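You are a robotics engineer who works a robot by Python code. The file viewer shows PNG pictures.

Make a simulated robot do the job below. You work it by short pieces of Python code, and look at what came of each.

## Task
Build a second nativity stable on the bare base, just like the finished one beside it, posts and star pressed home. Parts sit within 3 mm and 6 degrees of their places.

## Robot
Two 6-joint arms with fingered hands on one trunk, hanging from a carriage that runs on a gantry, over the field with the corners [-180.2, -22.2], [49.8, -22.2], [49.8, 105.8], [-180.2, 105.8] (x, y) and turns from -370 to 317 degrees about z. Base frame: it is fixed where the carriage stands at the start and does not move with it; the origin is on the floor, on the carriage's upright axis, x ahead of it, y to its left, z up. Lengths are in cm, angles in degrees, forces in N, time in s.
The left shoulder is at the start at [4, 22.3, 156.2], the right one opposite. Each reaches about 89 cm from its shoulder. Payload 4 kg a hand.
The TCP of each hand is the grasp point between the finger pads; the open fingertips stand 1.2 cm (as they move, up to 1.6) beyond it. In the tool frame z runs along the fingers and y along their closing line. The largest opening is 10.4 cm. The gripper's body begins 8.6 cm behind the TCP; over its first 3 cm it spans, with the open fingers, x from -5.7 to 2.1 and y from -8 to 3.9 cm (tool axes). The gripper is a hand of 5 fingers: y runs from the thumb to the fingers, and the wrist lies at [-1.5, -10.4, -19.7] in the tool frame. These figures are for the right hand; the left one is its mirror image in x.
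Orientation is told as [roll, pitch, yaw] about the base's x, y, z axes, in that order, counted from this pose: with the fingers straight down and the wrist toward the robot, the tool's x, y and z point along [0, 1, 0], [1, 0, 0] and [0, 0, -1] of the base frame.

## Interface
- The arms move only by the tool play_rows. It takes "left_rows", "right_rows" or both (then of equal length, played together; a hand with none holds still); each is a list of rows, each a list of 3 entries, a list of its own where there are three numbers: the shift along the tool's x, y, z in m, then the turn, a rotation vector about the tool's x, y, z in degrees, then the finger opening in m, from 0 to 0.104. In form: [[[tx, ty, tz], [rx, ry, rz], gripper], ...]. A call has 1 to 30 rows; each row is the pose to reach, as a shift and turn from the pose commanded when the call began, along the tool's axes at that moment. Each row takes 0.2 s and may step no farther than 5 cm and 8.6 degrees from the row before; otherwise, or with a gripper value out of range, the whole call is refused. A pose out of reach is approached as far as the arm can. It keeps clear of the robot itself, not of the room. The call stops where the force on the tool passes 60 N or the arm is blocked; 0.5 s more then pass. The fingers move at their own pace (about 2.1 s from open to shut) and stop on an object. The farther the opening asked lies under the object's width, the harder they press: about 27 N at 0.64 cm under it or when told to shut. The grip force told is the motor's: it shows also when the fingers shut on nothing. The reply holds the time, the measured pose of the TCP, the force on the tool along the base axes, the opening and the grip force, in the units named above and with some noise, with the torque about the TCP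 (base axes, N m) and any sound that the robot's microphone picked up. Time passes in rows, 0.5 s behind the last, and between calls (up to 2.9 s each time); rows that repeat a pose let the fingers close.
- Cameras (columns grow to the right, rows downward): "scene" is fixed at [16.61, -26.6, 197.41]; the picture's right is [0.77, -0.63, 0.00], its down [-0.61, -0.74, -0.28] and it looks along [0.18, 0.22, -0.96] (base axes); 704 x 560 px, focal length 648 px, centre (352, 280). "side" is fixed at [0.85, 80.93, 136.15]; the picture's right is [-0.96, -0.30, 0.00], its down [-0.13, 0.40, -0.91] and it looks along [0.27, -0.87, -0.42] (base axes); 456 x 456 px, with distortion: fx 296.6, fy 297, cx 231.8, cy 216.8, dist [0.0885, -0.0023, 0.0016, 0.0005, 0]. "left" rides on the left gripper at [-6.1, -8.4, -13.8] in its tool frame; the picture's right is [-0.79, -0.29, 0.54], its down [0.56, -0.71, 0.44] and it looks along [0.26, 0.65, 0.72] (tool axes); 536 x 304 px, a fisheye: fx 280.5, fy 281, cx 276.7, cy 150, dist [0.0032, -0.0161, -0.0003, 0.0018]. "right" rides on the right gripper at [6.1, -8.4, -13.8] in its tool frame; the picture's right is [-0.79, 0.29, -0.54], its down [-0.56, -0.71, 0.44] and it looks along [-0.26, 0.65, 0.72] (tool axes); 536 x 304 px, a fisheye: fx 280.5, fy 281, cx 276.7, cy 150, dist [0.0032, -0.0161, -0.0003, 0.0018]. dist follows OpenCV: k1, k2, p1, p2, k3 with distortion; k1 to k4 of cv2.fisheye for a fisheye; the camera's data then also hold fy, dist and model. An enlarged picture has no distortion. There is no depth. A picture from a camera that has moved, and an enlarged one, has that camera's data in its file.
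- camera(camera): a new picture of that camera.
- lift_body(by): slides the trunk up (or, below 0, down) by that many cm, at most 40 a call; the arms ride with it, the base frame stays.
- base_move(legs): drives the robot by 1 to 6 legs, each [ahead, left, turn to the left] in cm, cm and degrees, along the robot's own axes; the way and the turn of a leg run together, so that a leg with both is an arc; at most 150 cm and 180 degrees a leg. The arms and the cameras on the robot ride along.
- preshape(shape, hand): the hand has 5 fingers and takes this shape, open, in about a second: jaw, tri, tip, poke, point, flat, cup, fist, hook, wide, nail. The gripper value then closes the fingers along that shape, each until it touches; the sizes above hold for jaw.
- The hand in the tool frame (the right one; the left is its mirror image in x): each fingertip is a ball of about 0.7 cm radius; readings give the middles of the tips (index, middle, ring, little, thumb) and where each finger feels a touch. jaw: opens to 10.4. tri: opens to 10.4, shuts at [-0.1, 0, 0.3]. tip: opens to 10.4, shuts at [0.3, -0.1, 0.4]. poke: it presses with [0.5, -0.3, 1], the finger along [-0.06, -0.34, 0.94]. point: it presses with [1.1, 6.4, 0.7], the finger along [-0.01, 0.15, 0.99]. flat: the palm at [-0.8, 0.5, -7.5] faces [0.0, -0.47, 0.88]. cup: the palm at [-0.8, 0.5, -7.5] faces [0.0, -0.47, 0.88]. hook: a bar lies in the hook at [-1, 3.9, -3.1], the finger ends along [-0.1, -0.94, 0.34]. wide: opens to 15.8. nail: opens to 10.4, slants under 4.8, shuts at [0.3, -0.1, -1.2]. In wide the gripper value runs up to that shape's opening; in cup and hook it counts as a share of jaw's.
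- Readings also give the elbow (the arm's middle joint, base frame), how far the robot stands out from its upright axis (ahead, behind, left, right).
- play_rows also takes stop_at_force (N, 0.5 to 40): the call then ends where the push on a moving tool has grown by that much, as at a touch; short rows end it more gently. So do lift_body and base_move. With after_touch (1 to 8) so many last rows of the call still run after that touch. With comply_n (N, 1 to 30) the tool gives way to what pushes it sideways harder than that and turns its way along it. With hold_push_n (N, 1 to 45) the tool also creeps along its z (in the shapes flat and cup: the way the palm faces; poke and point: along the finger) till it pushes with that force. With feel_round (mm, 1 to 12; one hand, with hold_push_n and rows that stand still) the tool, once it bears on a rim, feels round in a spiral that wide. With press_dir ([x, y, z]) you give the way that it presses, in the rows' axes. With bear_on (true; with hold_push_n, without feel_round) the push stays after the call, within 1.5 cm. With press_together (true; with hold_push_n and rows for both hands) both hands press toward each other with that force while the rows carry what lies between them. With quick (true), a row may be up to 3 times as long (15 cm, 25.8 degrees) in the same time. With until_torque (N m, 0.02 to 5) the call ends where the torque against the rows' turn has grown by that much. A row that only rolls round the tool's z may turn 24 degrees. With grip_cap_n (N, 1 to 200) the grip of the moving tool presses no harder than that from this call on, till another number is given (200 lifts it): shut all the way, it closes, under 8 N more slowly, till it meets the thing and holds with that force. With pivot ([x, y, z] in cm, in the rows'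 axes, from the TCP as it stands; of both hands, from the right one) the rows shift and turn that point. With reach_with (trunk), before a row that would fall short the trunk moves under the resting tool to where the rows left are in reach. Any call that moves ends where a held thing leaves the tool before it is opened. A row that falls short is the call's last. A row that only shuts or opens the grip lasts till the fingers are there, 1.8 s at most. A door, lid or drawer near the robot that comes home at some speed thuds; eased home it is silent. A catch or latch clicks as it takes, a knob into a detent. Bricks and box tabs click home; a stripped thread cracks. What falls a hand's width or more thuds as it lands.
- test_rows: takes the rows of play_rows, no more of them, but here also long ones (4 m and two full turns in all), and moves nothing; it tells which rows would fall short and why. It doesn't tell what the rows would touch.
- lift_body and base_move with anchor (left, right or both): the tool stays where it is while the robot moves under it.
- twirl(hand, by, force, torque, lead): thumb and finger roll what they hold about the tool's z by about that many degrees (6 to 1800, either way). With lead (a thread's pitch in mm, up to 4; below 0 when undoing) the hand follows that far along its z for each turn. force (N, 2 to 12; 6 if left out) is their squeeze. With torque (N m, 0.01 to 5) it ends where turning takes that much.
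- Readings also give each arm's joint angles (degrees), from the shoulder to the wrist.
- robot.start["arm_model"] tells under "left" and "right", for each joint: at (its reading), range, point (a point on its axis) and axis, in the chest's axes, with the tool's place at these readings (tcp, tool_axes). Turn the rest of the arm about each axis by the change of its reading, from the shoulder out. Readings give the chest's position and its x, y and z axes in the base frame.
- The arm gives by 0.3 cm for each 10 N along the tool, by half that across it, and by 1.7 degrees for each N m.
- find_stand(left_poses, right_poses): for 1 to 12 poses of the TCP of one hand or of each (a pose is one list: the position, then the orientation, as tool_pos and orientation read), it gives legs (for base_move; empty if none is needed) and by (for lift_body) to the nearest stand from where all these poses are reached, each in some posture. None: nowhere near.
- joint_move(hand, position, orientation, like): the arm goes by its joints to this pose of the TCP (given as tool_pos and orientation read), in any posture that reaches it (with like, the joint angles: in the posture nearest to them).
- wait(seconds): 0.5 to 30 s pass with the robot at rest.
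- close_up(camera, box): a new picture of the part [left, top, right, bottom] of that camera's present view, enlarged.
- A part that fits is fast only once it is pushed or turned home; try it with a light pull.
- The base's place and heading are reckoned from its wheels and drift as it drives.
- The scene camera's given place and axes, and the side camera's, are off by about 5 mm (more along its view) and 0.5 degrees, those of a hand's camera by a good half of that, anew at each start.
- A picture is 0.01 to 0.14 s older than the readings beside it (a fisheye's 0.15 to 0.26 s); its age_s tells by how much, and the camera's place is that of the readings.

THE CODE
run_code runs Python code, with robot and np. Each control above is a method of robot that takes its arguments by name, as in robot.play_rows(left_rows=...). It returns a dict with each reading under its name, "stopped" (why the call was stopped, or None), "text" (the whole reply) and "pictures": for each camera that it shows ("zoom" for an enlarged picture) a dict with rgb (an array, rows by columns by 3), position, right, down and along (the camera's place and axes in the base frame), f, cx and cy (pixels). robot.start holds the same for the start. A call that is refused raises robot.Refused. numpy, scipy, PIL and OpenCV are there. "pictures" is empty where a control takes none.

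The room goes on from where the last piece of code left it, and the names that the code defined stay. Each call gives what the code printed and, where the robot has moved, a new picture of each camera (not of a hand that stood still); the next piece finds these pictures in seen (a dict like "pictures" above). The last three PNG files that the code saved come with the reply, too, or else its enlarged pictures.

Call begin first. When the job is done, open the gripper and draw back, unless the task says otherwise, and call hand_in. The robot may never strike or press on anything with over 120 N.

Request:
begin()

```text
The code runs in /workdir/runs/start0.
time: 0.0
left_tool_pos: [61.2, 11.41, 98.2]
left_orientation: [-0.1, 0.0, 0.0]
left_wrist_force: [0.0, -0.5, 0.5]
left_torque: [0.03, 0.02, -0.03]
left_width: 10.35
left_grip_force: 0.0
left_shape: jaw
left_fingertips: [[-1.07, 5.71, 0.3], [0.96, 5.92, 0.42], [3.11, 5.81, -0.03], [5.45, 5.43, -1.75], [-0.08, -5.85, 0.2]]
left_joint angles: [25.3, -15.6, 0.0, 48.4, -24.8, -39.0, 16.5]
left_elbow: [20.95, 12.94, 127.81]
right_tool_pos: [49.71, -37.47, 111.5]
right_orientation: [0.0, 0.0, 0.0]
right_wrist_force: [0.1, -0.4, 0.3]
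right_torque: [-0.02, 0.01, -0.03]
right_width: 10.36
right_grip_force: 0.0
right_shape: jaw
right_fingertips: [[1.12, 5.73, 0.24], [-0.89, 5.88, 0.38], [-3.06, 5.91, 0.03], [-5.46, 5.54, -1.8], [0.06, -5.97, 0.2]]
right_joint angles: [2.5, 21.3, 0.0, 105.9, 18.5, -70.5, 6.0]
right_elbow: [8.19, -34.67, 124.52]
trunk travel left (down, up): [-73.5, 6.5]
robot x, y, heading: [-0.02, 0.27, -0.1]
stands out: [68.8, 9.4, 29.1, 43.7]
chest position: [-0.04, 0.01, 156.2]
chest axes: [[1.0, 0.0, 0.0], [0.0, 1.0, 0.0], [0.0, 0.0, 1.0]]
at 0 s; pictures: scene, right, left, side
```

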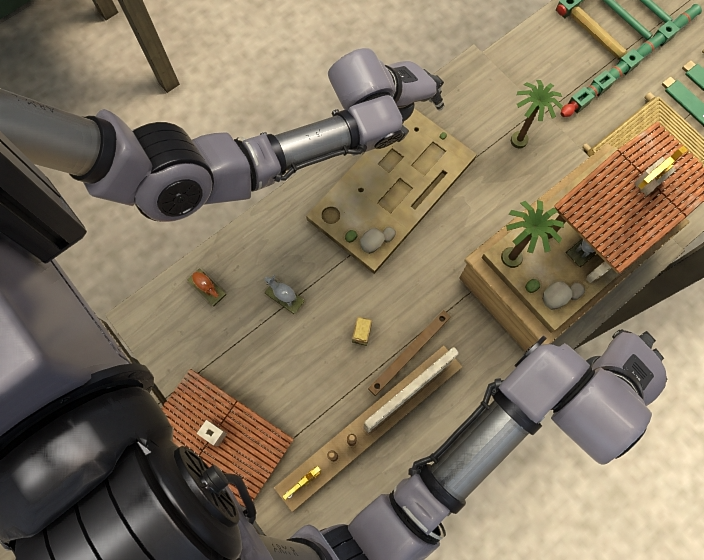

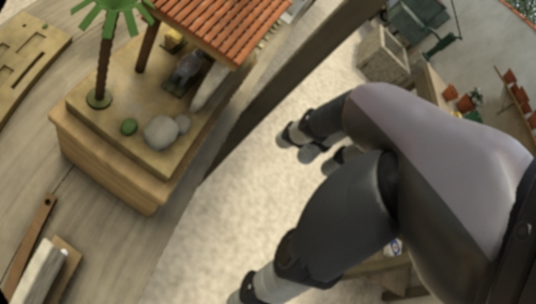

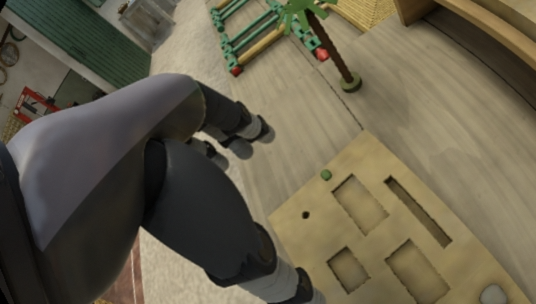

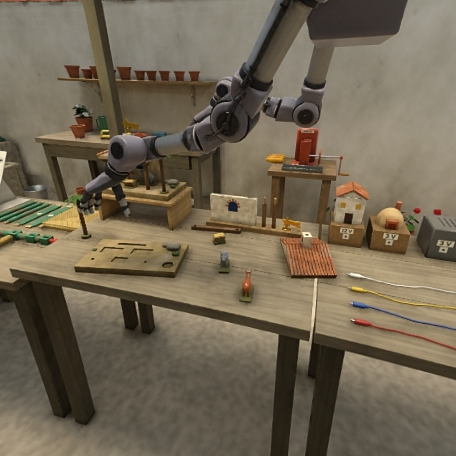

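```python
print(robot.start.keys())
for k,v in robot.start.items():
    if k not in('pictures','text'): print(k,v)
for k,v in robot.start['pictures'].items():
    print(k,{a:(b if a!='rgb' else b.shape) for a,b in v.items()})
r=robot.close_up(camera='scene',box=[440,90,704,360])
r2=robot.close_up(camera='scene',box=[290,90,490,290])
r3=robot.close_up(camera='scene',box=[250,290,480,520])
```

```text
dict_keys(['stopped', 'text', 'time', 'left_tool_pos', 'left_orientation', 'left_wrist_force', 'left_torque', 'left_width', 'left_grip_force', 'left_shape', 'left_fingertips', 'left_joint angles', 'left_elbow', 'right_tool_pos', 'right_orientation', 'right_wrist_force', 'right_torque', 'right_width', 'right_grip_force', 'right_shape', 'right_fingertips', 'right_joint angles', 'right_elbow', 'trunk travel left (down, up)', 'robot x, y, heading', 'stands out', 'chest position', 'chest axes', 'pictures', 'arm_model'])
stopped None
time 0.0
left_tool_pos [61.2, 11.41, 98.2]
left_orientation [-0.1, 0.0, 0.0]
left_wrist_force [0.0, -0.5, 0.5]
left_torque [0.03, 0.02, -0.03]
left_width 10.35
left_grip_force 0.0
left_shape jaw
left_fingertips [[-1.07, 5.71, 0.3], [0.96, 5.92, 0.42], [3.11, 5.81, -0.03], [5.45, 5.43, -1.75], [-0.08, -5.85, 0.2]]
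left_joint angles [25.3, -15.6, 0.0, 48.4, -24.8, -39.0, 16.5]
left_elbow [20.95, 12.94, 127.81]
right_tool_pos [49.71, -37.47, 111.5]
right_orientation [0.0, 0.0, 0.0]
right_wrist_force [0.1, -0.4, 0.3]
right_torque [-0.02, 0.01, -0.03]
right_width 10.36
right_grip_force 0.0
right_shape jaw
right_fingertips [[1.12, 5.73, 0.24], [-0.89, 5.88, 0.38], [-3.06, 5.91, 0.03], [-5.46, 5.54, -1.8], [0.06, -5.97, 0.2]]
right_joint angles [2.5, 21.3, 0.0, 105.9, 18.5, -70.5, 6.0]
right_elbow [8.19, -34.67, 124.52]
trunk travel left (down, up) [-73.5, 6.5]
robot x, y, heading [-0.02, 0.27, -0.1]
stands out [68.8, 9.4, 29.1, 43.7]
chest position [-0.04, 0.01, 156.2]
chest axes [[1.0, 0.0, 0.0], [0.0, 1.0, 0.0], [0.0, 0.0, 1.0]]
arm_model {'left': {'at': [25.34, -15.62, 0.0, 48.39, -24.79, -38.97, 16.52], 'range': [[-66.0, 170.0], [-23.0, 147.0], [0.0, 0.0], [2.0, 144.0], [-164.0, 164.0], [-115.0, 115.0], [-172.0, 172.0]], 'point': [[4.0, 15.24, 0.0], [4.0, 22.3, 0.0], [8.26, 19.52, -8.98], [20.92, 13.03, -28.65], [29.42, 10.65, -34.03], [50.78, 12.9, -38.38], [54.09, 12.9, -42.77]], 'axis': [[0.0, -1.0, 0.0], [0.9038, 0.0, 0.428], [0.0, 0.0, 0.0], [-0.1153, -0.963, 0.2434], [-0.9495, 0.1789, 0.258], [-0.2271, -0.9587, -0.1711], [-0.6019, 0.0001, 0.7986]], 'slides': [False, False, False, False, False, False, False], 'tcp': [61.23, 11.39, -58.11], 'tool_axes': [[0.0001, 1.0, -0.0001], [1.0, -0.0001, 0.0001], [0.0001, -0.0001, -1.0]]}, 'right': {'at': [2.51, 21.26, 0.0, 105.87, 18.47, -70.47, 6.02], 'range': [[-66.0, 170.0], [-23.0, 147.0], [0.0, 0.0], [2.0, 144.0], [-164.0, 164.0], [-115.0, 115.0], [-172.0, 172.0]], 'point': [[4.0, -15.23, 0.0], [4.0, -22.3, 0.0], [4.42, -26.04, -9.61], [8.43, -34.78, -31.91], [18.76, -34.85, -31.65], [39.24, -38.99, -25.01], [42.55, -38.99, -29.41]],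 'axis': [[0.0, -1.0, 0.0], [-0.999, 0.0, -0.0439], [0.0, 0.0, 0.0], [-0.0159, -0.932, 0.3622], [0.9498, 0.0992, 0.2969], [0.0839, -0.9944, 0.0636], [0.6017, -0.0003, -0.7987]], 'slides': [False, False, False, False, False, False, False], 'tcp': [49.68, -37.5, -44.74], 'tool_axes': [[-0.0002, 1.0, -0.0006], [1.0, 0.0002, -0.0001], [-0.0001, -0.0006, -1.0]]}}
scene {'position': array([ 16.61, -26.6 , 197.41]), 'right': array([ 0.7729, -0.6345,  0.    ]), 'down': array([-0.6084, -0.7411, -0.284 ]), 'along': array([ 0.1802,  0.2195, -0.9588]), 'f': 647.7, 'cx': 352.0, 'cy': 280.0, 'age_s': 0.053, 'rgb': (560, 704, 3)}
right {'position': array([ 41.32, -31.35, 125.37]), 'right': array([ 0.2888, -0.788 ,  0.5438]), 'down': array([-0.7047, -0.5594, -0.4364]), 'along': array([ 0.6481, -0.2571, -0.7169]), 'f': 280.5, 'cx': 276.7, 'cy': 150.0, 'fy': 281.0, 'dist': array([ 0.0032, -0.0161, -0.0003,  0.0018]), 'model': 'fisheye', 'age_s': 0.169, 'rgb': (304, 536, 3)}
left {'position': array([ 52.79,   5.26, 111.89]), 'right': array([-0.2886, -0.7889, -0.5426]), 'down': array([-0.7059,  0.5582, -0.436 ]), 'along': array([ 0.6468,  0.2573, -0.718 ]), 'f': 280.5, 'cx': 276.7, 'cy': 150.0, 'fy': 281.0, 'dist': array([ 0.0032, -0.0161, -0.0003,  0.0018]), 'model': 'fisheye', 'age_s': 0.219, 'rgb': (304, 536, 3)}
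side {'position': array([  0.85,  80.93, 136.15]), 'right': array([-0.9551, -0.2962,  0.    ]), 'down': array([-0.1254,  0.4044, -0.9059]), 'along': array([ 0.2683, -0.8653, -0.4234]), 'f': 296.6, 'cx': 231.8, 'cy': 216.8, 'fy': 297.0, 'dist': array([ 0.0885, -0.0023,  0.0016,  0.0005,  0.    ]), 'model': 'radial', 'age_s': 0.037, 'rgb': (456, 456, 3)}
at 0 s; pictures: 002_zoom.png, 003_zoom.png, 004_zoom.png
```

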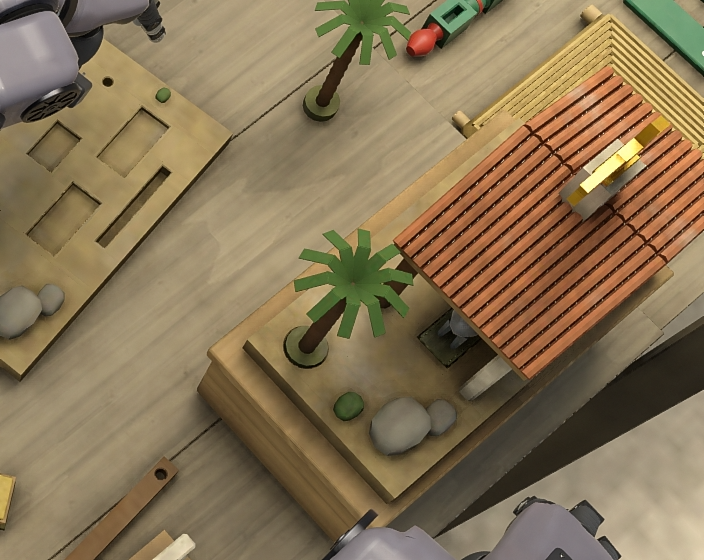

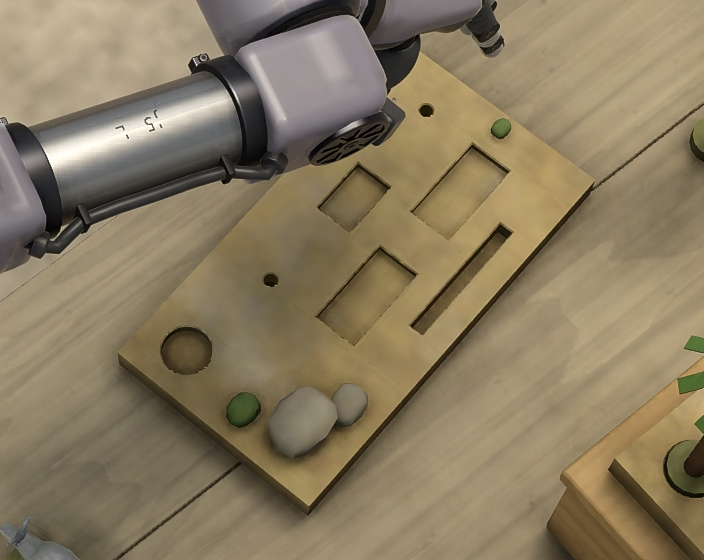

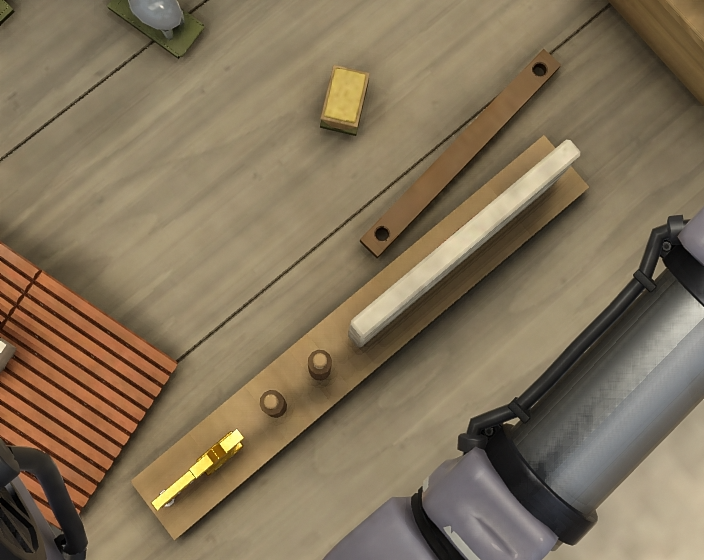

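```python
r=robot.close_up(camera='side',box=[70,140,210,260])
r2=robot.close_up(camera='side',box=[190,175,350,315])
r3=robot.close_up(camera='scene',box=[140,250,340,520])
print({a:(b if a!='rgb' else b.shape) for a,b in r['pictures']['zoom'].items()})
```

```text
{'position': array([  0.85,  80.93, 136.15]), 'right': array([-0.9551, -0.2962,  0.    ]), 'down': array([-0.1254,  0.4044, -0.9059]), 'along': array([ 0.2683, -0.8653, -0.4234]), 'f': 992.4, 'cx': 528.6, 'cy': 283.6, 'age_s': 0.037, 'rgb': (456, 456, 3)}
at 0 s; pictures: 005_zoom.png, 006_zoom.png, 007_zoom.png
```

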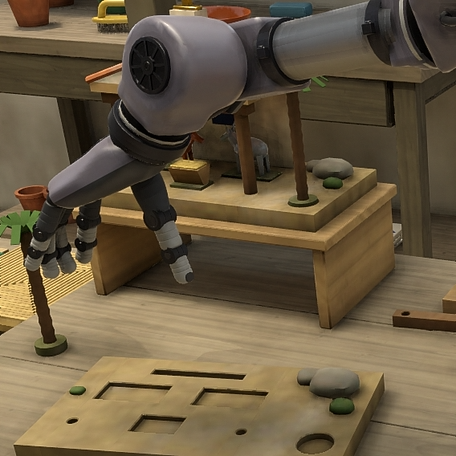

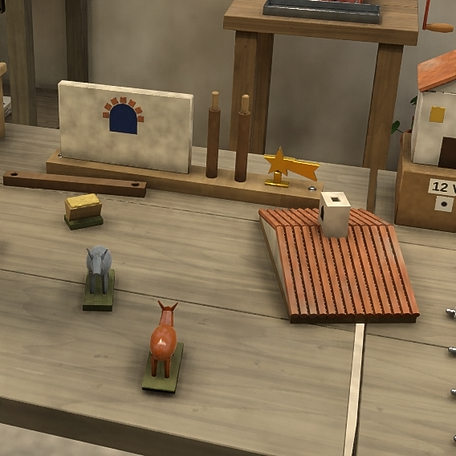

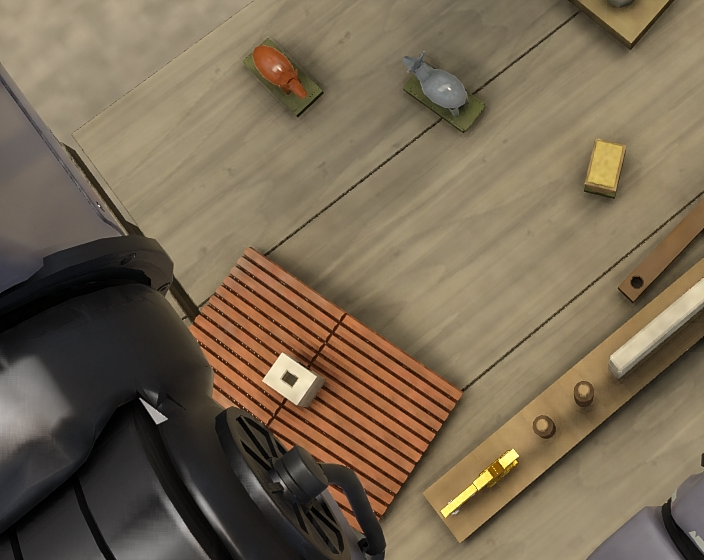

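```python
import cv2
from PIL import Image, ImageDraw
from scipy.spatial.transform import Rotation as Rot
from scipy.optimize import least_squares
np.set_printoptions(precision=2,suppress=True,linewidth=150)
R0=np.array([[0,1,0],[1,0,0],[0,0,-1.]]).T
def RM(o): return Rot.from_euler('xyz',o,degrees=True).as_matrix()@R0
def RPY(R): return Rot.from_matrix(R@R0.T).as_euler('xyz',degrees=True)
def camR(c): return np.array([c['right'],c['down'],c['along']],float)
def ray(c,u,v):
    f=c['f'];fy=c.get('fy',f); m=c.get('model')
    K=np.array([[f,0,c['cx']],[0,fy,c['cy']],[0,0,1.]])
    p=np.array([[[u,v]]],float)
    if m=='fisheye': x,y=cv2.fisheye.undistortPoints(p,K,np.array(c['dist'],float))[0,0]
    elif m=='radial': x,y=cv2.undistortPoints(p,K,np.array(c['dist'],float))[0,0]
    else: x,y=(u-c['cx'])/f,(v-c['cy'])/fy
    d=camR(c).T@np.array([x,y,1.]); return np.array(c['position'],float),d/np.linalg.norm(d)
def proj(c,P):
    P=np.atleast_2d(np.array(P,float)); q=(P-c['position'])@camR(c).T
    f=c['f'];fy=c.get('fy',f); m=c.get('model')
    K=np.array([[f,0,c['cx']],[0,fy,c['cy']],[0,0,1.]])
    if m=='fisheye':
        r=np.hypot(q[:,0],q[:,1]); th=np.arctan2(r,q[:,2]); k=c['dist']
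        td=th*(1+k[0]*th**2+k[1]*th**4+k[2]*th**6+k[3]*th**8)
        return np.c_[f*td*q[:,0]/r+c['cx'],fy*td*q[:,1]/r+c['cy']]
    if m=='radial': return cv2.projectPoints(q,np.zeros(3),np.zeros(3),K,np.array(c['dist'],float))[0][:,0]
    return np.c_[f*q[:,0]/q[:,2]+c['cx'],fy*q[:,1]/q[:,2]+c['cy']]
def onz(c,u,v,z):
    o,d=ray(c,u,v); return o+d*(z-o[2])/d[2]
def tri(*obs):
    A=np.zeros((3,3));b=np.zeros(3);rs=[]
    for c,u,v in obs:
        o,d=ray(c,u,v);M=np.eye(3)-np.outer(d,d);A+=M;b+=M@o;rs.append((M,o))
    P=np.linalg.solve(A,b); return P,np.array([np.linalg.norm(M@(P-o)) for M,o in rs])
def zoom(cam,box): return robot.close_up(camera=cam,box=[int(x) for x in box])['pictures']['zoom']
S0=robot.start['pictures']
zS1=r['pictures']['zoom']; zS2=r2['pictures']['zoom']; zC3=r3['pictures']['zoom']
zC1=zoom('scene',[440,90,704,360]); zC2=zoom('scene',[290,90,490,290]); zC4=zoom('scene',[250,290,480,520])
print('palm hole',tri((zC2,186,350),(zS1,315,443)))
print('post hole1',tri((zC2,270,280),(zS1,241,432)))
print('post hole2',tri((zC2,426,110),(zS1,72,421)))
print('post1 top',tri((zC4,320,361),(zS2,216,93)))
print('post2 top',tri((zC4,272,402),(zS2,246,96)))
print('beam hole',tri((zC4,382,233),(zS2,135,184)))
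print('beam hole',tri((zC4,540,69),(zS2,14,173)))
print('chimney',tri((zC3,290,379),(zS2,336,199)))
print('roof corner',tri((zC3,250,247),(zS2,289,317)))
print('roof corner',tri((zC3,464,394),(zS2,260,209)))
print('manger',tri((zC4,347,95),(zS2,83,201)))
print('palm',tri((zC1,321,103),(zS1,51,343)))
print('ref palm',tri((zC1,306,346),(zS1,303,199)))
print('ref corner',tri((zC1,245,341),(zS1,316,214)))
```

```text
palm hole (array([43.19, 12.12, 83.  ]), array([0.04, 0.04]))
post hole1 (array([50.9 , 12.5 , 82.96]), array([0.04, 0.04]))
post hole2 (array([67.8 , 15.61, 82.88]), array([0.04, 0.04]))
post1 top (array([ 19.79, -22.76,  95.24]), array([0.06, 0.06]))
post2 top (array([ 15.86, -22.79,  95.27]), array([0.04, 0.04]))
beam hole (array([ 29.39, -18.16,  82.61]), array([0.08, 0.08]))
beam hole (array([ 46.36, -16.3 ,  82.63]), array([0.11, 0.11]))
chimney (array([ 2.75, -7.39, 90.15]), array([0.01, 0.01]))
roof corner (array([ 5.66,  5.22, 82.16]), array([0.12, 0.12]))
roof corner (array([ 12.21, -16.2 ,  82.62]), array([0.02, 0.02]))
manger (array([33.65, -8.95, 84.1 ]), array([0.02, 0.02]))
palm (array([82.75,  1.35, 81.7 ]), array([0.14, 0.14]))
ref palm (array([ 59.03, -16.95,  95.41]), array([0.15, 0.15]))
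ref corner (array([ 55.57, -13.54,  95.18]), array([0.09, 0.09]))
at 0 s; pictures: 008_zoom.png, 009_zoom.png, 010_zoom.png
```

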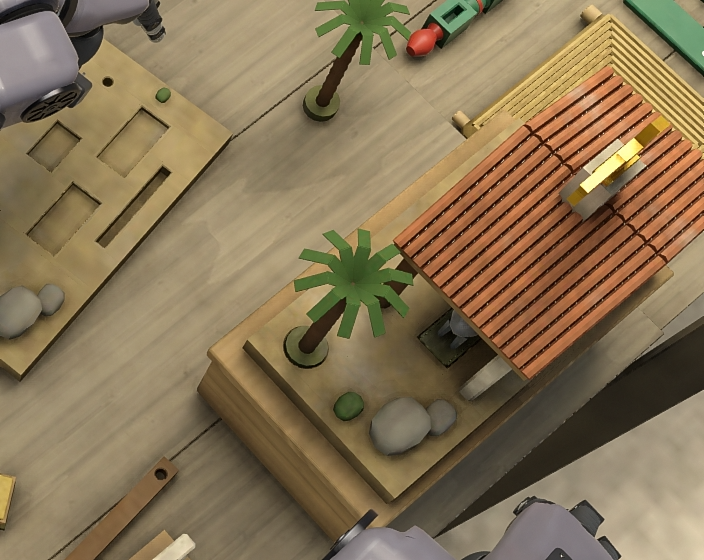

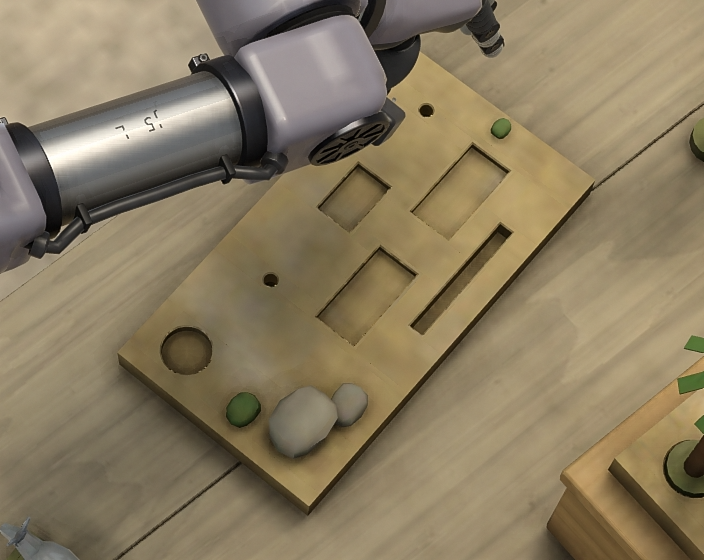

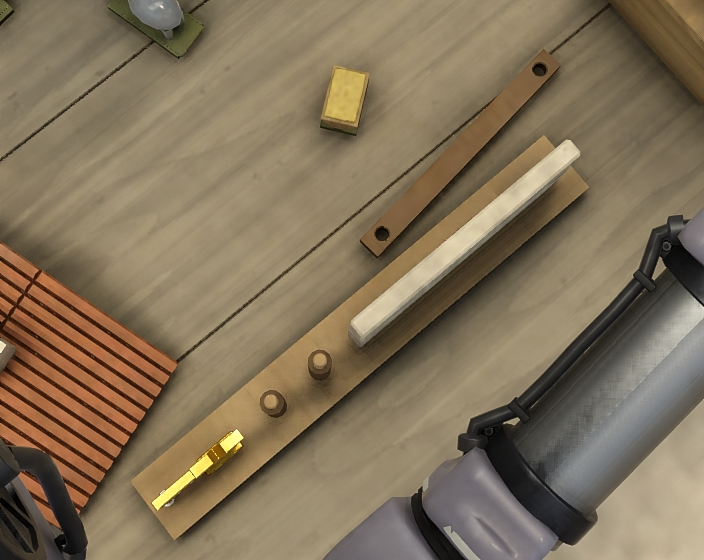

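```python
ST={'r':robot.start}
GR={'left':0.104,'right':0.104}
def upd(r):
    if 'left_tool_pos' in r: ST['r']=r
    return r
def pose(h):
    r=ST['r']; return np.array(r[h+'_tool_pos'],float),RM(r[h+'_orientation'])
def info(h,r=None):
    r=r or ST['r']
    print(h,'t',r['time'],'pos',r[h+'_tool_pos'],'ori',r[h+'_orientation'],'F',r[h+'_wrist_force'],'T',r[h+'_torque'],'w',r[h+'_width'],'g',r[h+'_grip_force'],'stop:',r['stopped'])
def mkrows(h,wps,grip=None,step=3.0,ast=6.0,start=None):
    p0,Ra=start if start is not None else pose(h)
    g=GR[h] if grip is None else grip
    rows=[];pp,Rp=p0,Ra
    for p,R in wps:
        p=pp if p is None else np.array(p,float); R=Rp if R is None else (RM(R) if np.shape(R)==(3,) else R)
        rv=Rot.from_matrix(Rp.T@R).as_rotvec()
        n=max(1,int(np.ceil(max(np.linalg.norm(p-pp)/step,np.degrees(np.linalg.norm(rv))/ast))))
        for i in range(1,n+1):
            s=i/n; q=pp+(p-pp)*s; Q=Rp@Rot.from_rotvec(rv*s).as_matrix()
            rows.append([(Ra.T@(q-p0)/100).tolist(),Rot.from_matrix(Ra.T@Q).as_rotvec(degrees=True).tolist(),g])
        pp,Rp=p,R
    return rows
def play(h,rows,**kw):
    r=upd(robot.play_rows(**{h+'_rows':rows},**kw)); GR[h]=rows[-1][2]; return r
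def go(h,p=None,R=None,grip=None,step=3.0,ast=6.0,quiet=False,**kw):
    p0,Ra=pose(h)
    p=p0 if p is None else np.array(p,float); R=Ra if R is None else (RM(R) if np.shape(R)==(3,) else R)
    for it in range(6):
        rows=mkrows(h,[(p,R)],grip,step,ast)
        r=play(h,rows[:30],**kw)
        if r['stopped'] or len(rows)<=30: break
    if not quiet or r['stopped']: info(h)
    e=np.linalg.norm(pose(h)[0]-p)
    if e>0.5 and not r['stopped']: print('!! short by',e, r['text'][:400])
    return r
def test(h,p,R):
    rows=mkrows(h,[(p,R)],step=15,ast=20)
    return robot.test_rows(**{h+'_rows':rows})['text']
def grip(h,w,n=1,**kw):
    r=play(h,[[[0,0,0],[0,0,0],w/100]]*n,**kw); info(h); return r
def cam(c): 
    r=robot.camera(camera=c); return r['pictures'][c]
def save(img,name,scale=1):
    im=Image.fromarray(np.asarray(img).astype(np.uint8))
    if scale!=1: im=im.resize((int(im.width*scale),int(im.height*scale)),Image.LANCZOS)
    im.save(name)
print(test('left',[55,25,128],[0,0,0]))
r=go('left',[61,14,120])
print(r['text'])
r=go('left',[50,30,130])
zA=zoom('side',[85,140,205,240])
zB=zoom('side',[110,150,186,226])
```

```text
left hand would fall short: row 1, 2, 3 (row 1: the arm would meet the robot's body; short by 10.4 cm and 0.0 degrees; another posture of the arm reaches the last pose; with reach_with the robot looks for a place from which the rows are in reach)
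left fingertips at the last pose, as now bent (base frame): [[60.8, 23.8, 127.6], [60.9, 25.9, 127.5], [60.9, 28.0, 127.9], [60.5, 30.4, 129.7], [49.1, 24.9, 127.7]]
left t 0.9 pos [61.56, 11.71, 99.13] ori [0.1, -0.3, 0.1] F [0.0, 0.1, 0.1] T [0.01, -0.02, 0.02] w 10.35 g 0.0 stop: stopped in row 2 (right hand): the arm was blocked; the commanded pose is now the measured one
time: 0.9
left_tool_pos: [61.56, 11.71, 99.13]
left_orientation: [0.1, -0.3, 0.1]
left_wrist_force: [0.0, 0.1, 0.1]
left_torque: [0.01, -0.02, 0.02]
left_width: 10.35
left_grip_force: 0.0
left_shape: jaw
left_fingertips: [[-1.07, 5.71, 0.3], [0.96, 5.92, 0.42], [3.11, 5.81, -0.03], [5.45, 5.43, -1.75], [-0.08, -5.85, 0.2]]
left_joint angles: [25.1, -15.6, 0.0, 50.9, -24.0, -40.8, 15.3]
left_elbow: [20.59, 12.86, 127.54]
left hand out of reach, approached as far as the arm can: row 1 (row 1: the arm would meet the robot's body; short by 1.7 cm and 0.0 degrees)
right_tool_pos: [49.71, -37.47, 111.5]
right_orientation: [0.0, 0.0, 0.0]
right_wrist_force: [-1.0, -0.5, -1.2]
right_torque: [0.03, 0.01, 0.02]
right_width: 10.36
right_grip_force: 0.1
right_shape: jaw
right_fingertips: [[1.12, 5.73, 0.24], [-0.89, 5.88, 0.38], [-3.06, 5.91, 0.03], [-5.46, 5.54, -1.8], [0.06, -5.97, 0.2]]
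right_joint angles: [2.5, 21.3, 0.0, 105.9, 18.5, -70.5, 6.0]
right_elbow: [8.19, -34.67, 124.52]
left joints allow a turn about the tool's z of: [60.0, 0.0]
the left upper arm leant on something, up to 70 N
trunk travel left (down, up): [-73.5, 6.5]
robot x, y, heading: [-0.02, 0.27, -0.1]
stands out: [69.1, 9.4, 29.1, 43.7]
chest position: [-0.04, 0.01, 156.2]
chest axes: [[1.0, 0.0, 0.0001], [0.0, 1.0, 0.0], [-0.0001, 0.0, 1.0]]
hardest press of base, trunk or arm so far: 68 N
stops so far: 1
stopped in row 2 (right hand): the arm was blocked; the commanded pose is now the measured one
left t 1.7 pos [61.64, 12.05, 99.57] ori [0.1, -0.4, 0.1] F [0.3, -1.4, 0.8] T [0.02, 0.0, -0.01] w 10.35 g 0.1 stop: stopped in row 2 (left hand): the arm was blocked (upper arm on the robot's body); the commanded pose is now the measured one
at 2 s; hardest press of base, trunk or arm so far: 68 N; pictures: scene, left, side, 014_zoom.png, 015_zoom.png
```

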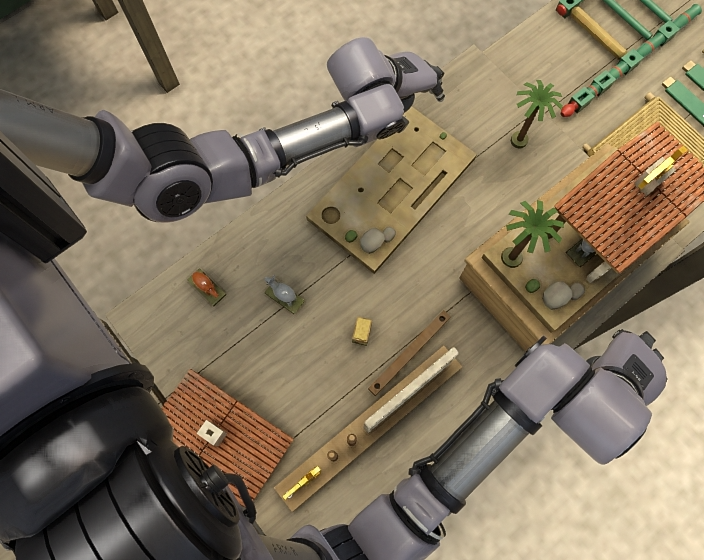

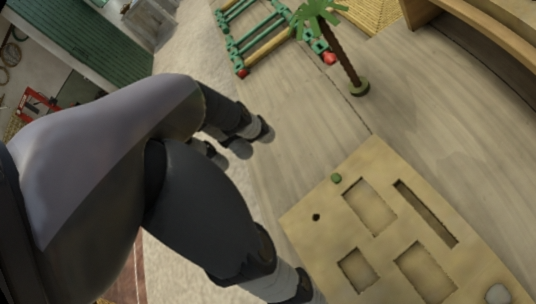

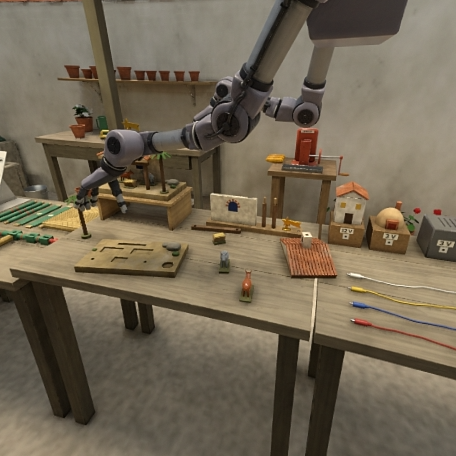

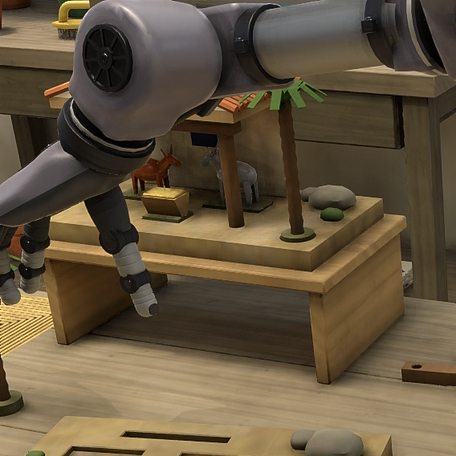

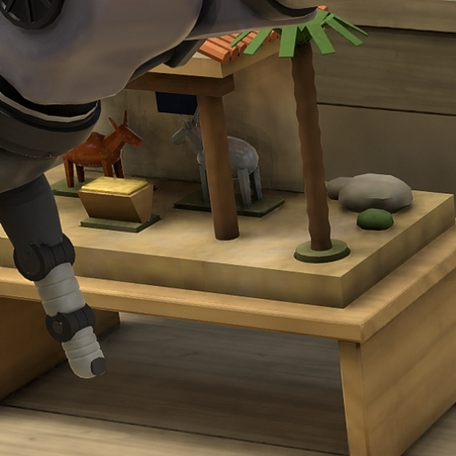

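```python
AM=robot.start['arm_model']
def fk_chest(h,q,pts=False):
    m=AM[h]; R=np.eye(3); t=np.zeros(3); P=[]
    for i in range(7):
        a=np.array(m['axis'][i]); p=np.array(m['point'][i]); P.append(R@p+t)
        if not a.any(): continue
        Ri=Rot.from_rotvec(a/np.linalg.norm(a)*np.radians(q[i]-m['at'][i])).as_matrix()
        t=t+R@(p-Ri@p); R=R@Ri
    out=(R@np.array(m['tcp'])+t, R@np.array(m['tool_axes']).T)
    return out+(np.array(P),) if pts else out
def chest(r=None):
    r=r or ST['r']; return np.array(r['chest position'],float),np.array(r['chest axes'],float).T
def stand(x,y,yaw,z): return np.array([x,y,z],float),Rot.from_euler('z',yaw,degrees=True).as_matrix()
IDX=[0,1,3,4,5,6]
def ik(h,p,R,q0=None,ch=None):
    c,C=ch or chest(); R=RM(R) if np.shape(R)==(3,) else R
    pc=C.T@(np.array(p,float)-c); Rc=C.T@R
    q0=np.array(ST['r'][h+'_joint angles'] if q0 is None else q0,float)
    rg=np.array(AM[h]['range'])[IDX]
    def f(x):
        q=np.zeros(7);q[IDX]=x; a,A=fk_chest(h,q)
        return np.r_[a-pc,20*Rot.from_matrix(A@Rc.T).as_rotvec()]
    s=least_squares(f,np.clip(q0[IDX],rg[:,0]+.1,rg[:,1]-.1),bounds=(rg[:,0],rg[:,1]),xtol=1e-6,ftol=1e-6,max_nfev=60)
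    q=np.zeros(7);q[IDX]=s.x
    return q,float(np.linalg.norm(s.fun))
for h in('left','right'):
    a,A=fk_chest(h,ST['r'][h+'_joint angles']); c,C=chest(); print(C@a+c,pose(h)[0],RPY(C@A))
for p in ([61,16,99.5],[61,22,99.5],[61,30,100],[58,35,105],[55,40,115],[50,45,120]):
    print(p,ik('left',p,[0,0,0]))
print(test('left',[61,30,100],[0,0,0]))
print(ST['r']['text'])
```

```text
[61.6  12.03 99.58] [61.64 12.05 99.57] [ 0.17 -0.28  0.12]
[ 49.63 -37.51 111.48] [ 49.71 -37.48 111.5 ] [-0.06  0.01  0.04]
[61, 16, 99.5] (array([ 23.13, -11.8 ,   0.  ,  57.22, -16.54, -44.28,   9.14]), 3.5857209555249326e-11)
[61, 22, 99.5] (array([ 22.73,  -5.52,   0.  ,  60.05,  -7.46, -45.97,   3.84]), 1.991843661107084e-12)
[61, 30, 100] (array([ 23.23,   3.25,   0.  ,  61.25,   4.28, -47.54,  -2.11]), 9.031520988195213e-14)
[58, 35, 105] (array([ 17.04,  10.53,   0.  ,  78.55,  11.57, -58.82,  -2.42]), 1.1306194967745423e-12)
[55, 40, 115] (array([ 13.69,  22.94,   0.  ,  97.78,  21.87, -73.89,   3.15]), 3.051429460362009e-14)
[50, 45, 120] (array([  3.94,  42.62,   0.  , 109.86,  36.55, -72.33,  13.97]), 1.6784545740331638e-14)
every row is in reach
left fingertips at the last pose, as now bent (base frame): [[66.8, 28.9, 99.7], [66.8, 31.0, 99.6], [66.8, 33.1, 100.0], [66.4, 35.5, 101.8], [55.0, 30.0, 99.8]]
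time: 1.7
left_tool_pos: [61.64, 12.05, 99.57]
left_orientation: [0.1, -0.4, 0.1]
left_wrist_force: [0.3, -1.4, 0.8]
left_torque: [0.02, 0.0, -0.01]
left_width: 10.35
left_grip_force: 0.1
left_shape: jaw
left_fingertips: [[-1.07, 5.71, 0.3], [0.96, 5.92, 0.42], [3.11, 5.81, -0.03], [5.45, 5.43, -1.75], [-0.08, -5.85, 0.2]]
left_joint angles: [25.0, -15.5, 0.0, 52.1, -23.4, -41.8, 14.5]
left_elbow: [20.79, 13.06, 127.26]
left hand out of reach, approached as far as the arm can: row 1 (row 1: the arm would meet the robot's body; short by 2.3 cm and 0.0 degrees)
right_tool_pos: [49.71, -37.48, 111.5]
right_orientation: [0.0, 0.0, 0.0]
right_wrist_force: [1.0, 1.0, 0.0]
right_torque: [0.01, -0.01, 0.0]
right_width: 10.36
right_grip_force: 0.0
right_shape: jaw
right_fingertips: [[1.12, 5.73, 0.24], [-0.89, 5.88, 0.38], [-3.06, 5.91, 0.03], [-5.46, 5.54, -1.8], [0.06, -5.97, 0.2]]
right_joint angles: [2.5, 21.3, 0.0, 105.9, 18.5, -70.5, 6.0]
right_elbow: [8.19, -34.67, 124.52]
left joints allow a turn about the tool's z of: [70.0, 0.0]
the left upper arm leant on something, up to 51 N
trunk travel left (down, up): [-73.5, 6.5]
robot x, y, heading: [-0.02, 0.27, -0.1]
stands out: [69.2, 9.4, 29.1, 43.8]
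chest position: [-0.04, 0.01, 156.2]
chest axes: [[1.0, 0.0, 0.0001], [0.0, 1.0, 0.0], [-0.0001, 0.0, 1.0]]
hardest press of base, trunk or arm so far: 68 N
stops so far: 2
stopped in row 2 (left hand): the arm was blocked (upper arm on the robot's body); the commanded pose is now the measured one
at 2 s; hardest press of base, trunk or arm so far: 68 N; pictures: scene, side
```

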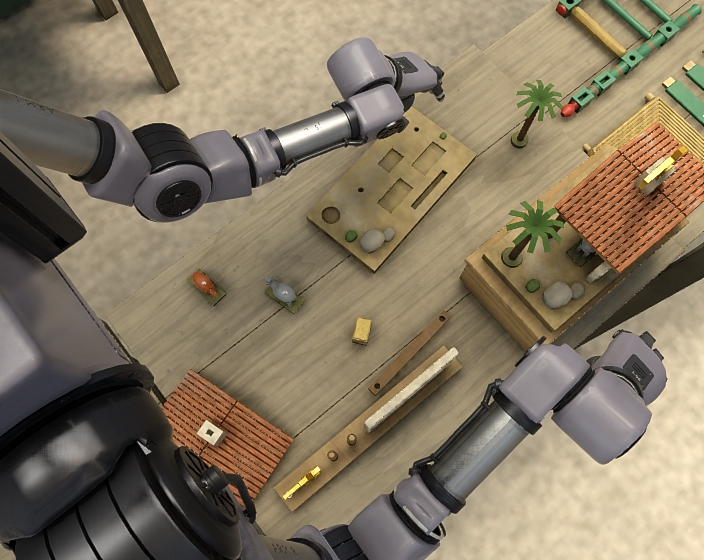

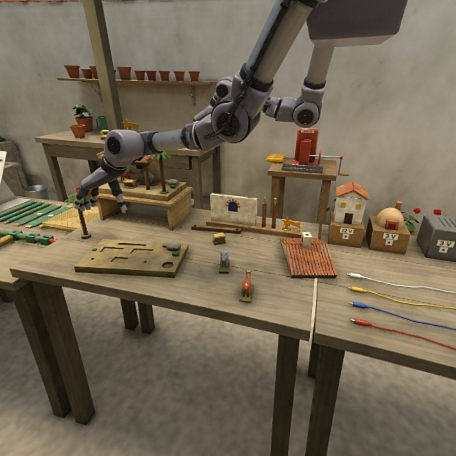

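```python
def check(h,wps,ch=None,q0=None,start=None,verbose=False):
    pp,Rp=start if start is not None else pose(h)
    q=np.array(ST['r'][h+'_joint angles'] if q0 is None else q0,float); Q=[q];E=[0]
    for p,R in wps:
        p=pp if p is None else np.array(p,float); R=Rp if R is None else (RM(R) if np.shape(R)==(3,) else R)
        rv=Rot.from_matrix(Rp.T@R).as_rotvec()
        n=max(1,int(np.ceil(max(np.linalg.norm(p-pp)/6,np.degrees(np.linalg.norm(rv))/12))))
        for i in range(1,n+1):
            q,e=ik(h,pp+(p-pp)*i/n,Rp@Rot.from_rotvec(rv*i/n).as_matrix(),q,ch);Q.append(q);E.append(e)
        pp,Rp=p,R
    Q=np.array(Q)
    if verbose: print(Q.round(0),np.round(E,1))
    return Q,max(E)
class Bad(Exception): pass
def go(h,p=None,R=None,grip=None,step=3.0,ast=6.0,quiet=False,j2min=-7,**kw):
    p0,Ra=pose(h)
    p=p0 if p is None else np.array(p,float); R=Ra if R is None else (RM(R) if np.shape(R)==(3,) else R)
    Q,e=check(h,[(p,R)])
    if e>0.1 or Q[1:,1].min()<min(j2min,Q[0,1]-0.3): raise Bad(f'model: err {e} q {Q.round(0)}')
    t=test(h,p,R)
    if not t.startswith('every row is in reach'): raise Bad(t)
    for it in range(6):
        rows=mkrows(h,[(p,R)],grip,step,ast)
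        r=play(h,rows[:30],**kw)
        if r['stopped'] or len(rows)<=30: break
    if not quiet or r['stopped']: info(h)
    if 'leant' in r['text']: print('!!!',r['text'])
    e=np.linalg.norm(pose(h)[0]-p)
    if e>0.5 and not r['stopped']: print('!! short by',e)
    if r['stopped'] and 'stop_at_force' not in kw: raise Bad(r['stopped'])
    return r
r=go('left',[61,30,100],[0,0,0],step=2)
r=go('left',[50,48,118],[0,0,0])
zA=zoom('side',[85,130,205,240])
zB=zoom('side',[100,140,176,216])
zC2=zoom('scene',[295,90,485,280])
```

```text
left t 4.0 pos [61.09, 29.95, 100.12] ori [0.1, -0.4, 0.1] F [0.0, 0.9, 0.2] T [0.04, -0.03, 0.01] w 10.35 g 0.0 stop: None
left t 6.4 pos [50.09, 48.06, 118.0] ori [0.1, 0.3, 0.2] F [-0.4, -0.2, 0.8] T [0.01, 0.04, -0.03] w 10.35 g 0.0 stop: None
at 6 s; hardest press of base, trunk or arm so far: 68 N; pictures: scene, left, side, 023_zoom.png, 024_zoom.png, 025_zoom.png
```

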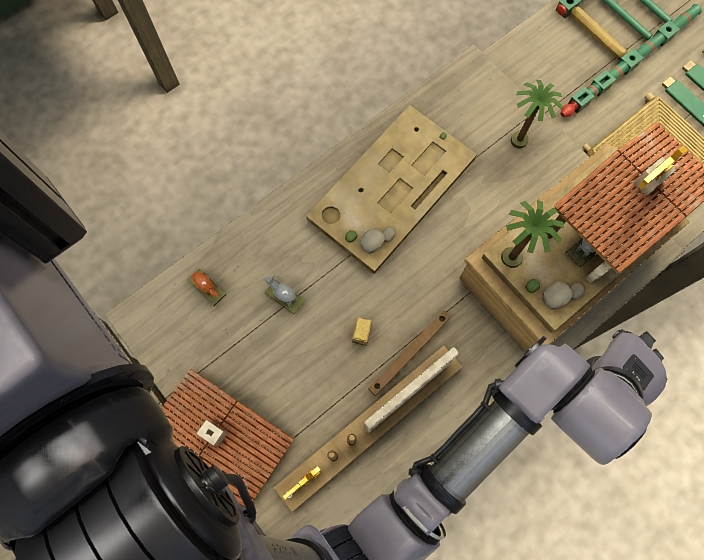

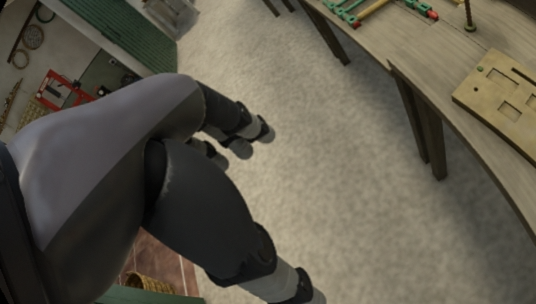

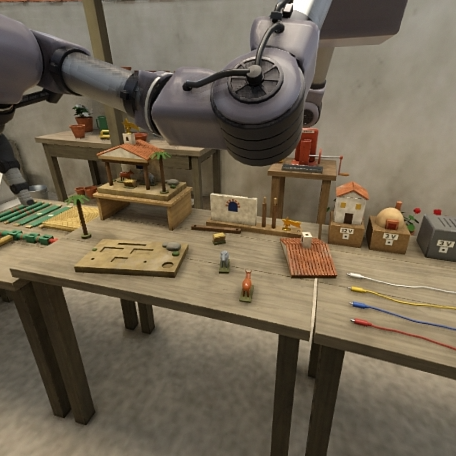

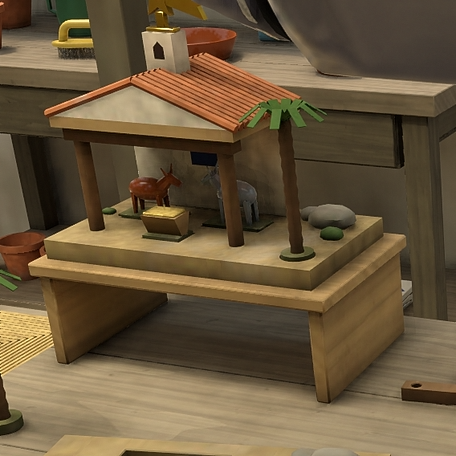

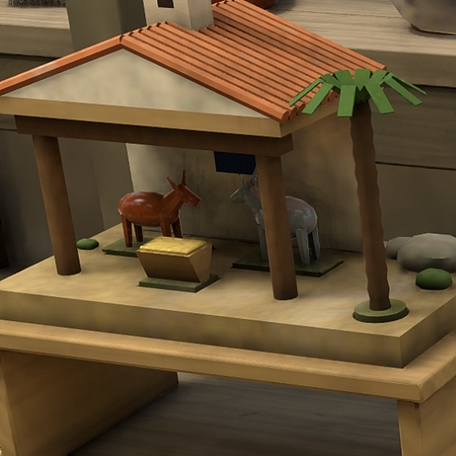

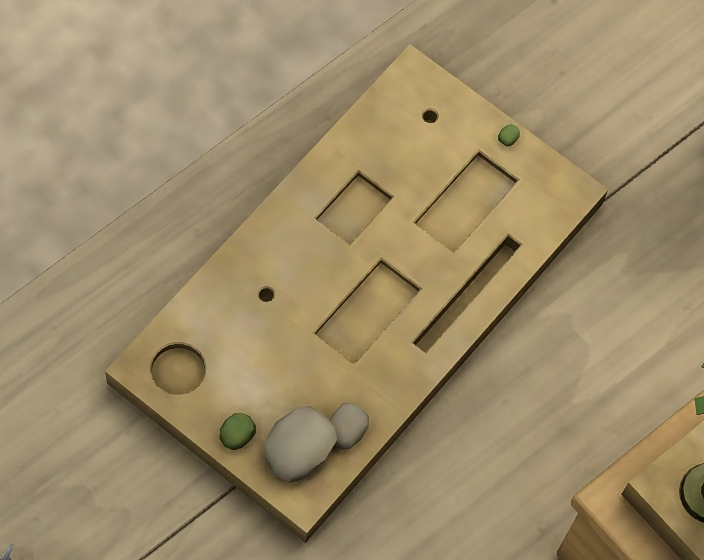

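```python
zD=zoom('side',[92,110,168,186])
zE=zoom('scene',[590,120,704,234])
zF=zoom('side',[250,185,340,285])
```

```text
at 6 s; hardest press of base, trunk or arm so far: 68 N; pictures: 027_zoom.png, 028_zoom.png, 029_zoom.png
```

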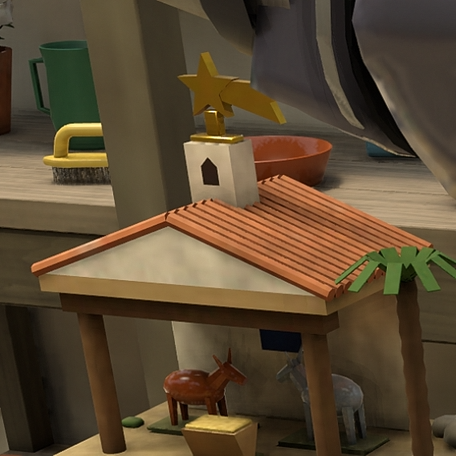

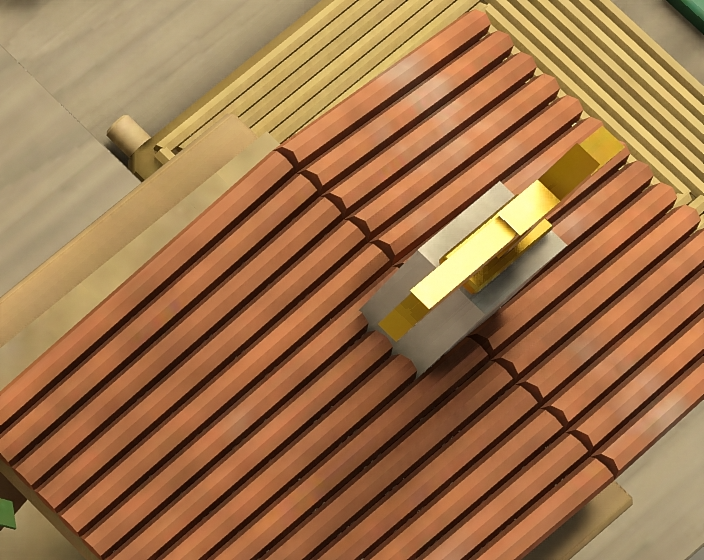

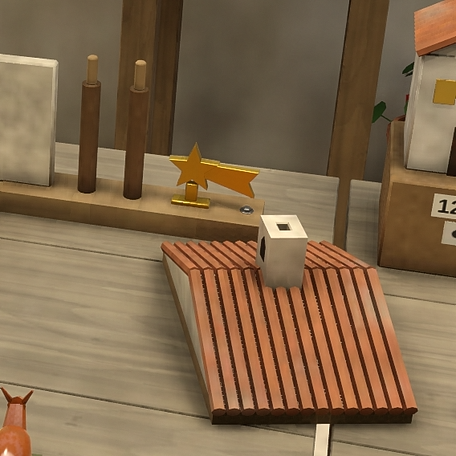

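```python
zG=zoom('side',[188,180,264,256])
zH=zoom('side',[200,236,276,312])
zI=zoom('scene',[180,240,390,360])
```

```text
at 6 s; hardest press of base, trunk or arm so far: 68 N; pictures: 030_zoom.png, 031_zoom.png, 032_zoom.png
```

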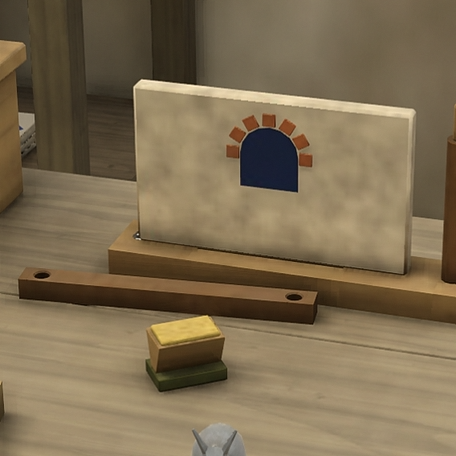

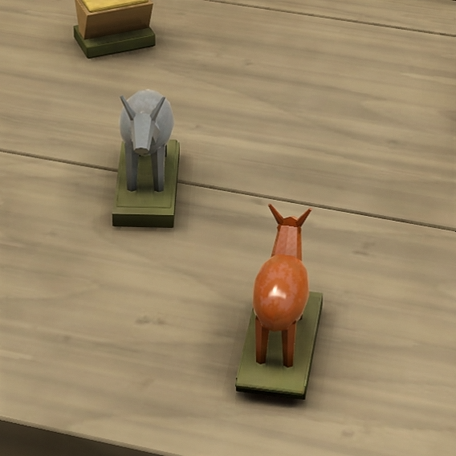

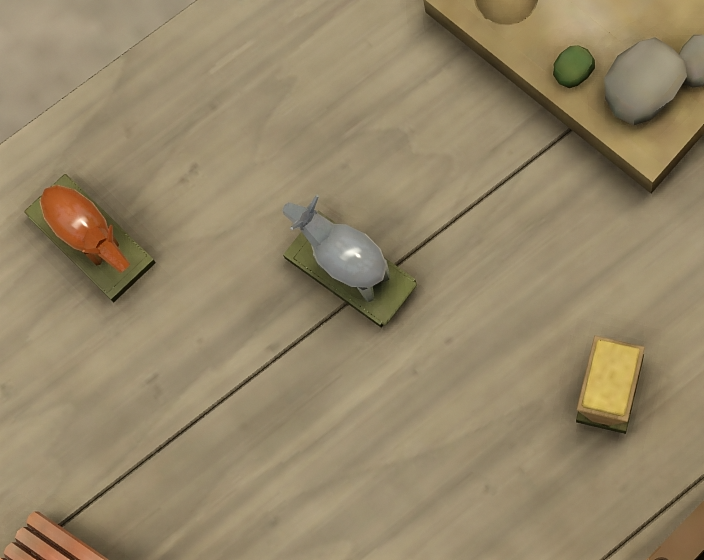

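```python
def planeview(cs,O,U,V,ext,ppc=30,grid=1,name=None):
    # image with right=U, up=V
    if isinstance(cs,dict): cs=[cs]
    u0,u1,v0,v1=ext
    us=u0+(np.arange(int((u1-u0)*ppc)))/ppc; vs=v1-(np.arange(int((v1-v0)*ppc)))/ppc
    UU,VV=np.meshgrid(us,vs); P=np.array(O,float)+UU.reshape(-1,1)*np.array(U,float)+VV.reshape(-1,1)*np.array(V,float)
    out=np.zeros(UU.shape+(3,),np.uint8)
    for c in cs:
        uv=proj(c,P).reshape(UU.shape+(2,)).astype(np.float32); H,W=c['rgb'].shape[:2]
        im=cv2.remap(np.ascontiguousarray(c['rgb']).astype(np.uint8),uv[...,0],uv[...,1],cv2.INTER_CUBIC)
        m=(uv[...,0]>1)&(uv[...,0]<W-2)&(uv[...,1]>1)&(uv[...,1]<H-2); out[m]=im[m]
    raw=out.copy()
    if name:
        I=Image.fromarray(out);d=ImageDraw.Draw(I)
        if grid:
            for u in np.arange(np.ceil(u0/grid)*grid,u1,grid):
                x=(u-u0)*ppc; d.line([x,0,x,6],fill='white'); d.text((x+2,6),f'{u:g}',fill='white')
                for v in np.arange(np.ceil(v0/grid)*grid,v1,grid):
                    y=(v1-v)*ppc; d.point([x,y],fill='cyan')
            for v in np.arange(np.ceil(v0/grid)*grid,v1,grid):
                y=(v1-v)*ppc; d.line([0,y,6,y],fill='white'); d.text((8,y-5),f'{v:g}',fill='white')
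        I.save(name)
    return raw
def uvz(yaw): a=np.radians(yaw); return np.array([np.cos(a),np.sin(a),0]),np.array([-np.sin(a),np.cos(a),0])
def ortho(cs,O,yaw,ext,ppc=30,grid=1,name=None):
    U,V=uvz(yaw); return planeview(cs,O,U,V,ext,ppc,grid,name)
def zbox(cname,c,P,w):
    u,v=proj(c,P)[0]; H,W=c['rgb'].shape[:2]; h=w*H/W
    l=np.clip(u-w/2,0,W-w); t=np.clip(v-h/2,0,H-h)
    return zoom(cname,[round(l),round(t),round(l+w),round(t+h)])
boardZ=[zoom('scene',b) for b in ([300,180,418,274],[360,100,478,194],[300,110,418,204],[360,170,478,264],[335,140,453,234])]
sideB=[zoom('side',b) for b in ([70,220,146,296],[120,220,196,296])]
print({k:v for k,v in boardZ[0].items() if k!='rgb'})
ortho(boardZ,[59.35,14.05,82.95],10.4,[-21,13,-16,5],ppc=36,name='a.png')
ortho(sideB,[59.35,14.05,82.95],10.4,[-21,13,-16,5],ppc=36,name='b.png')
```

```text
{'position': array([ 16.61, -26.6 , 197.41]), 'right': array([ 0.77, -0.63,  0.  ]), 'down': array([-0.61, -0.74, -0.28]), 'along': array([ 0.18,  0.22, -0.96]), 'f': 3858.4, 'cx': 310.3, 'cy': 595.7, 'age_s': 0.027}
at 6 s; hardest press of base, trunk or arm so far: 68 N; pictures: a.png, b.png
```

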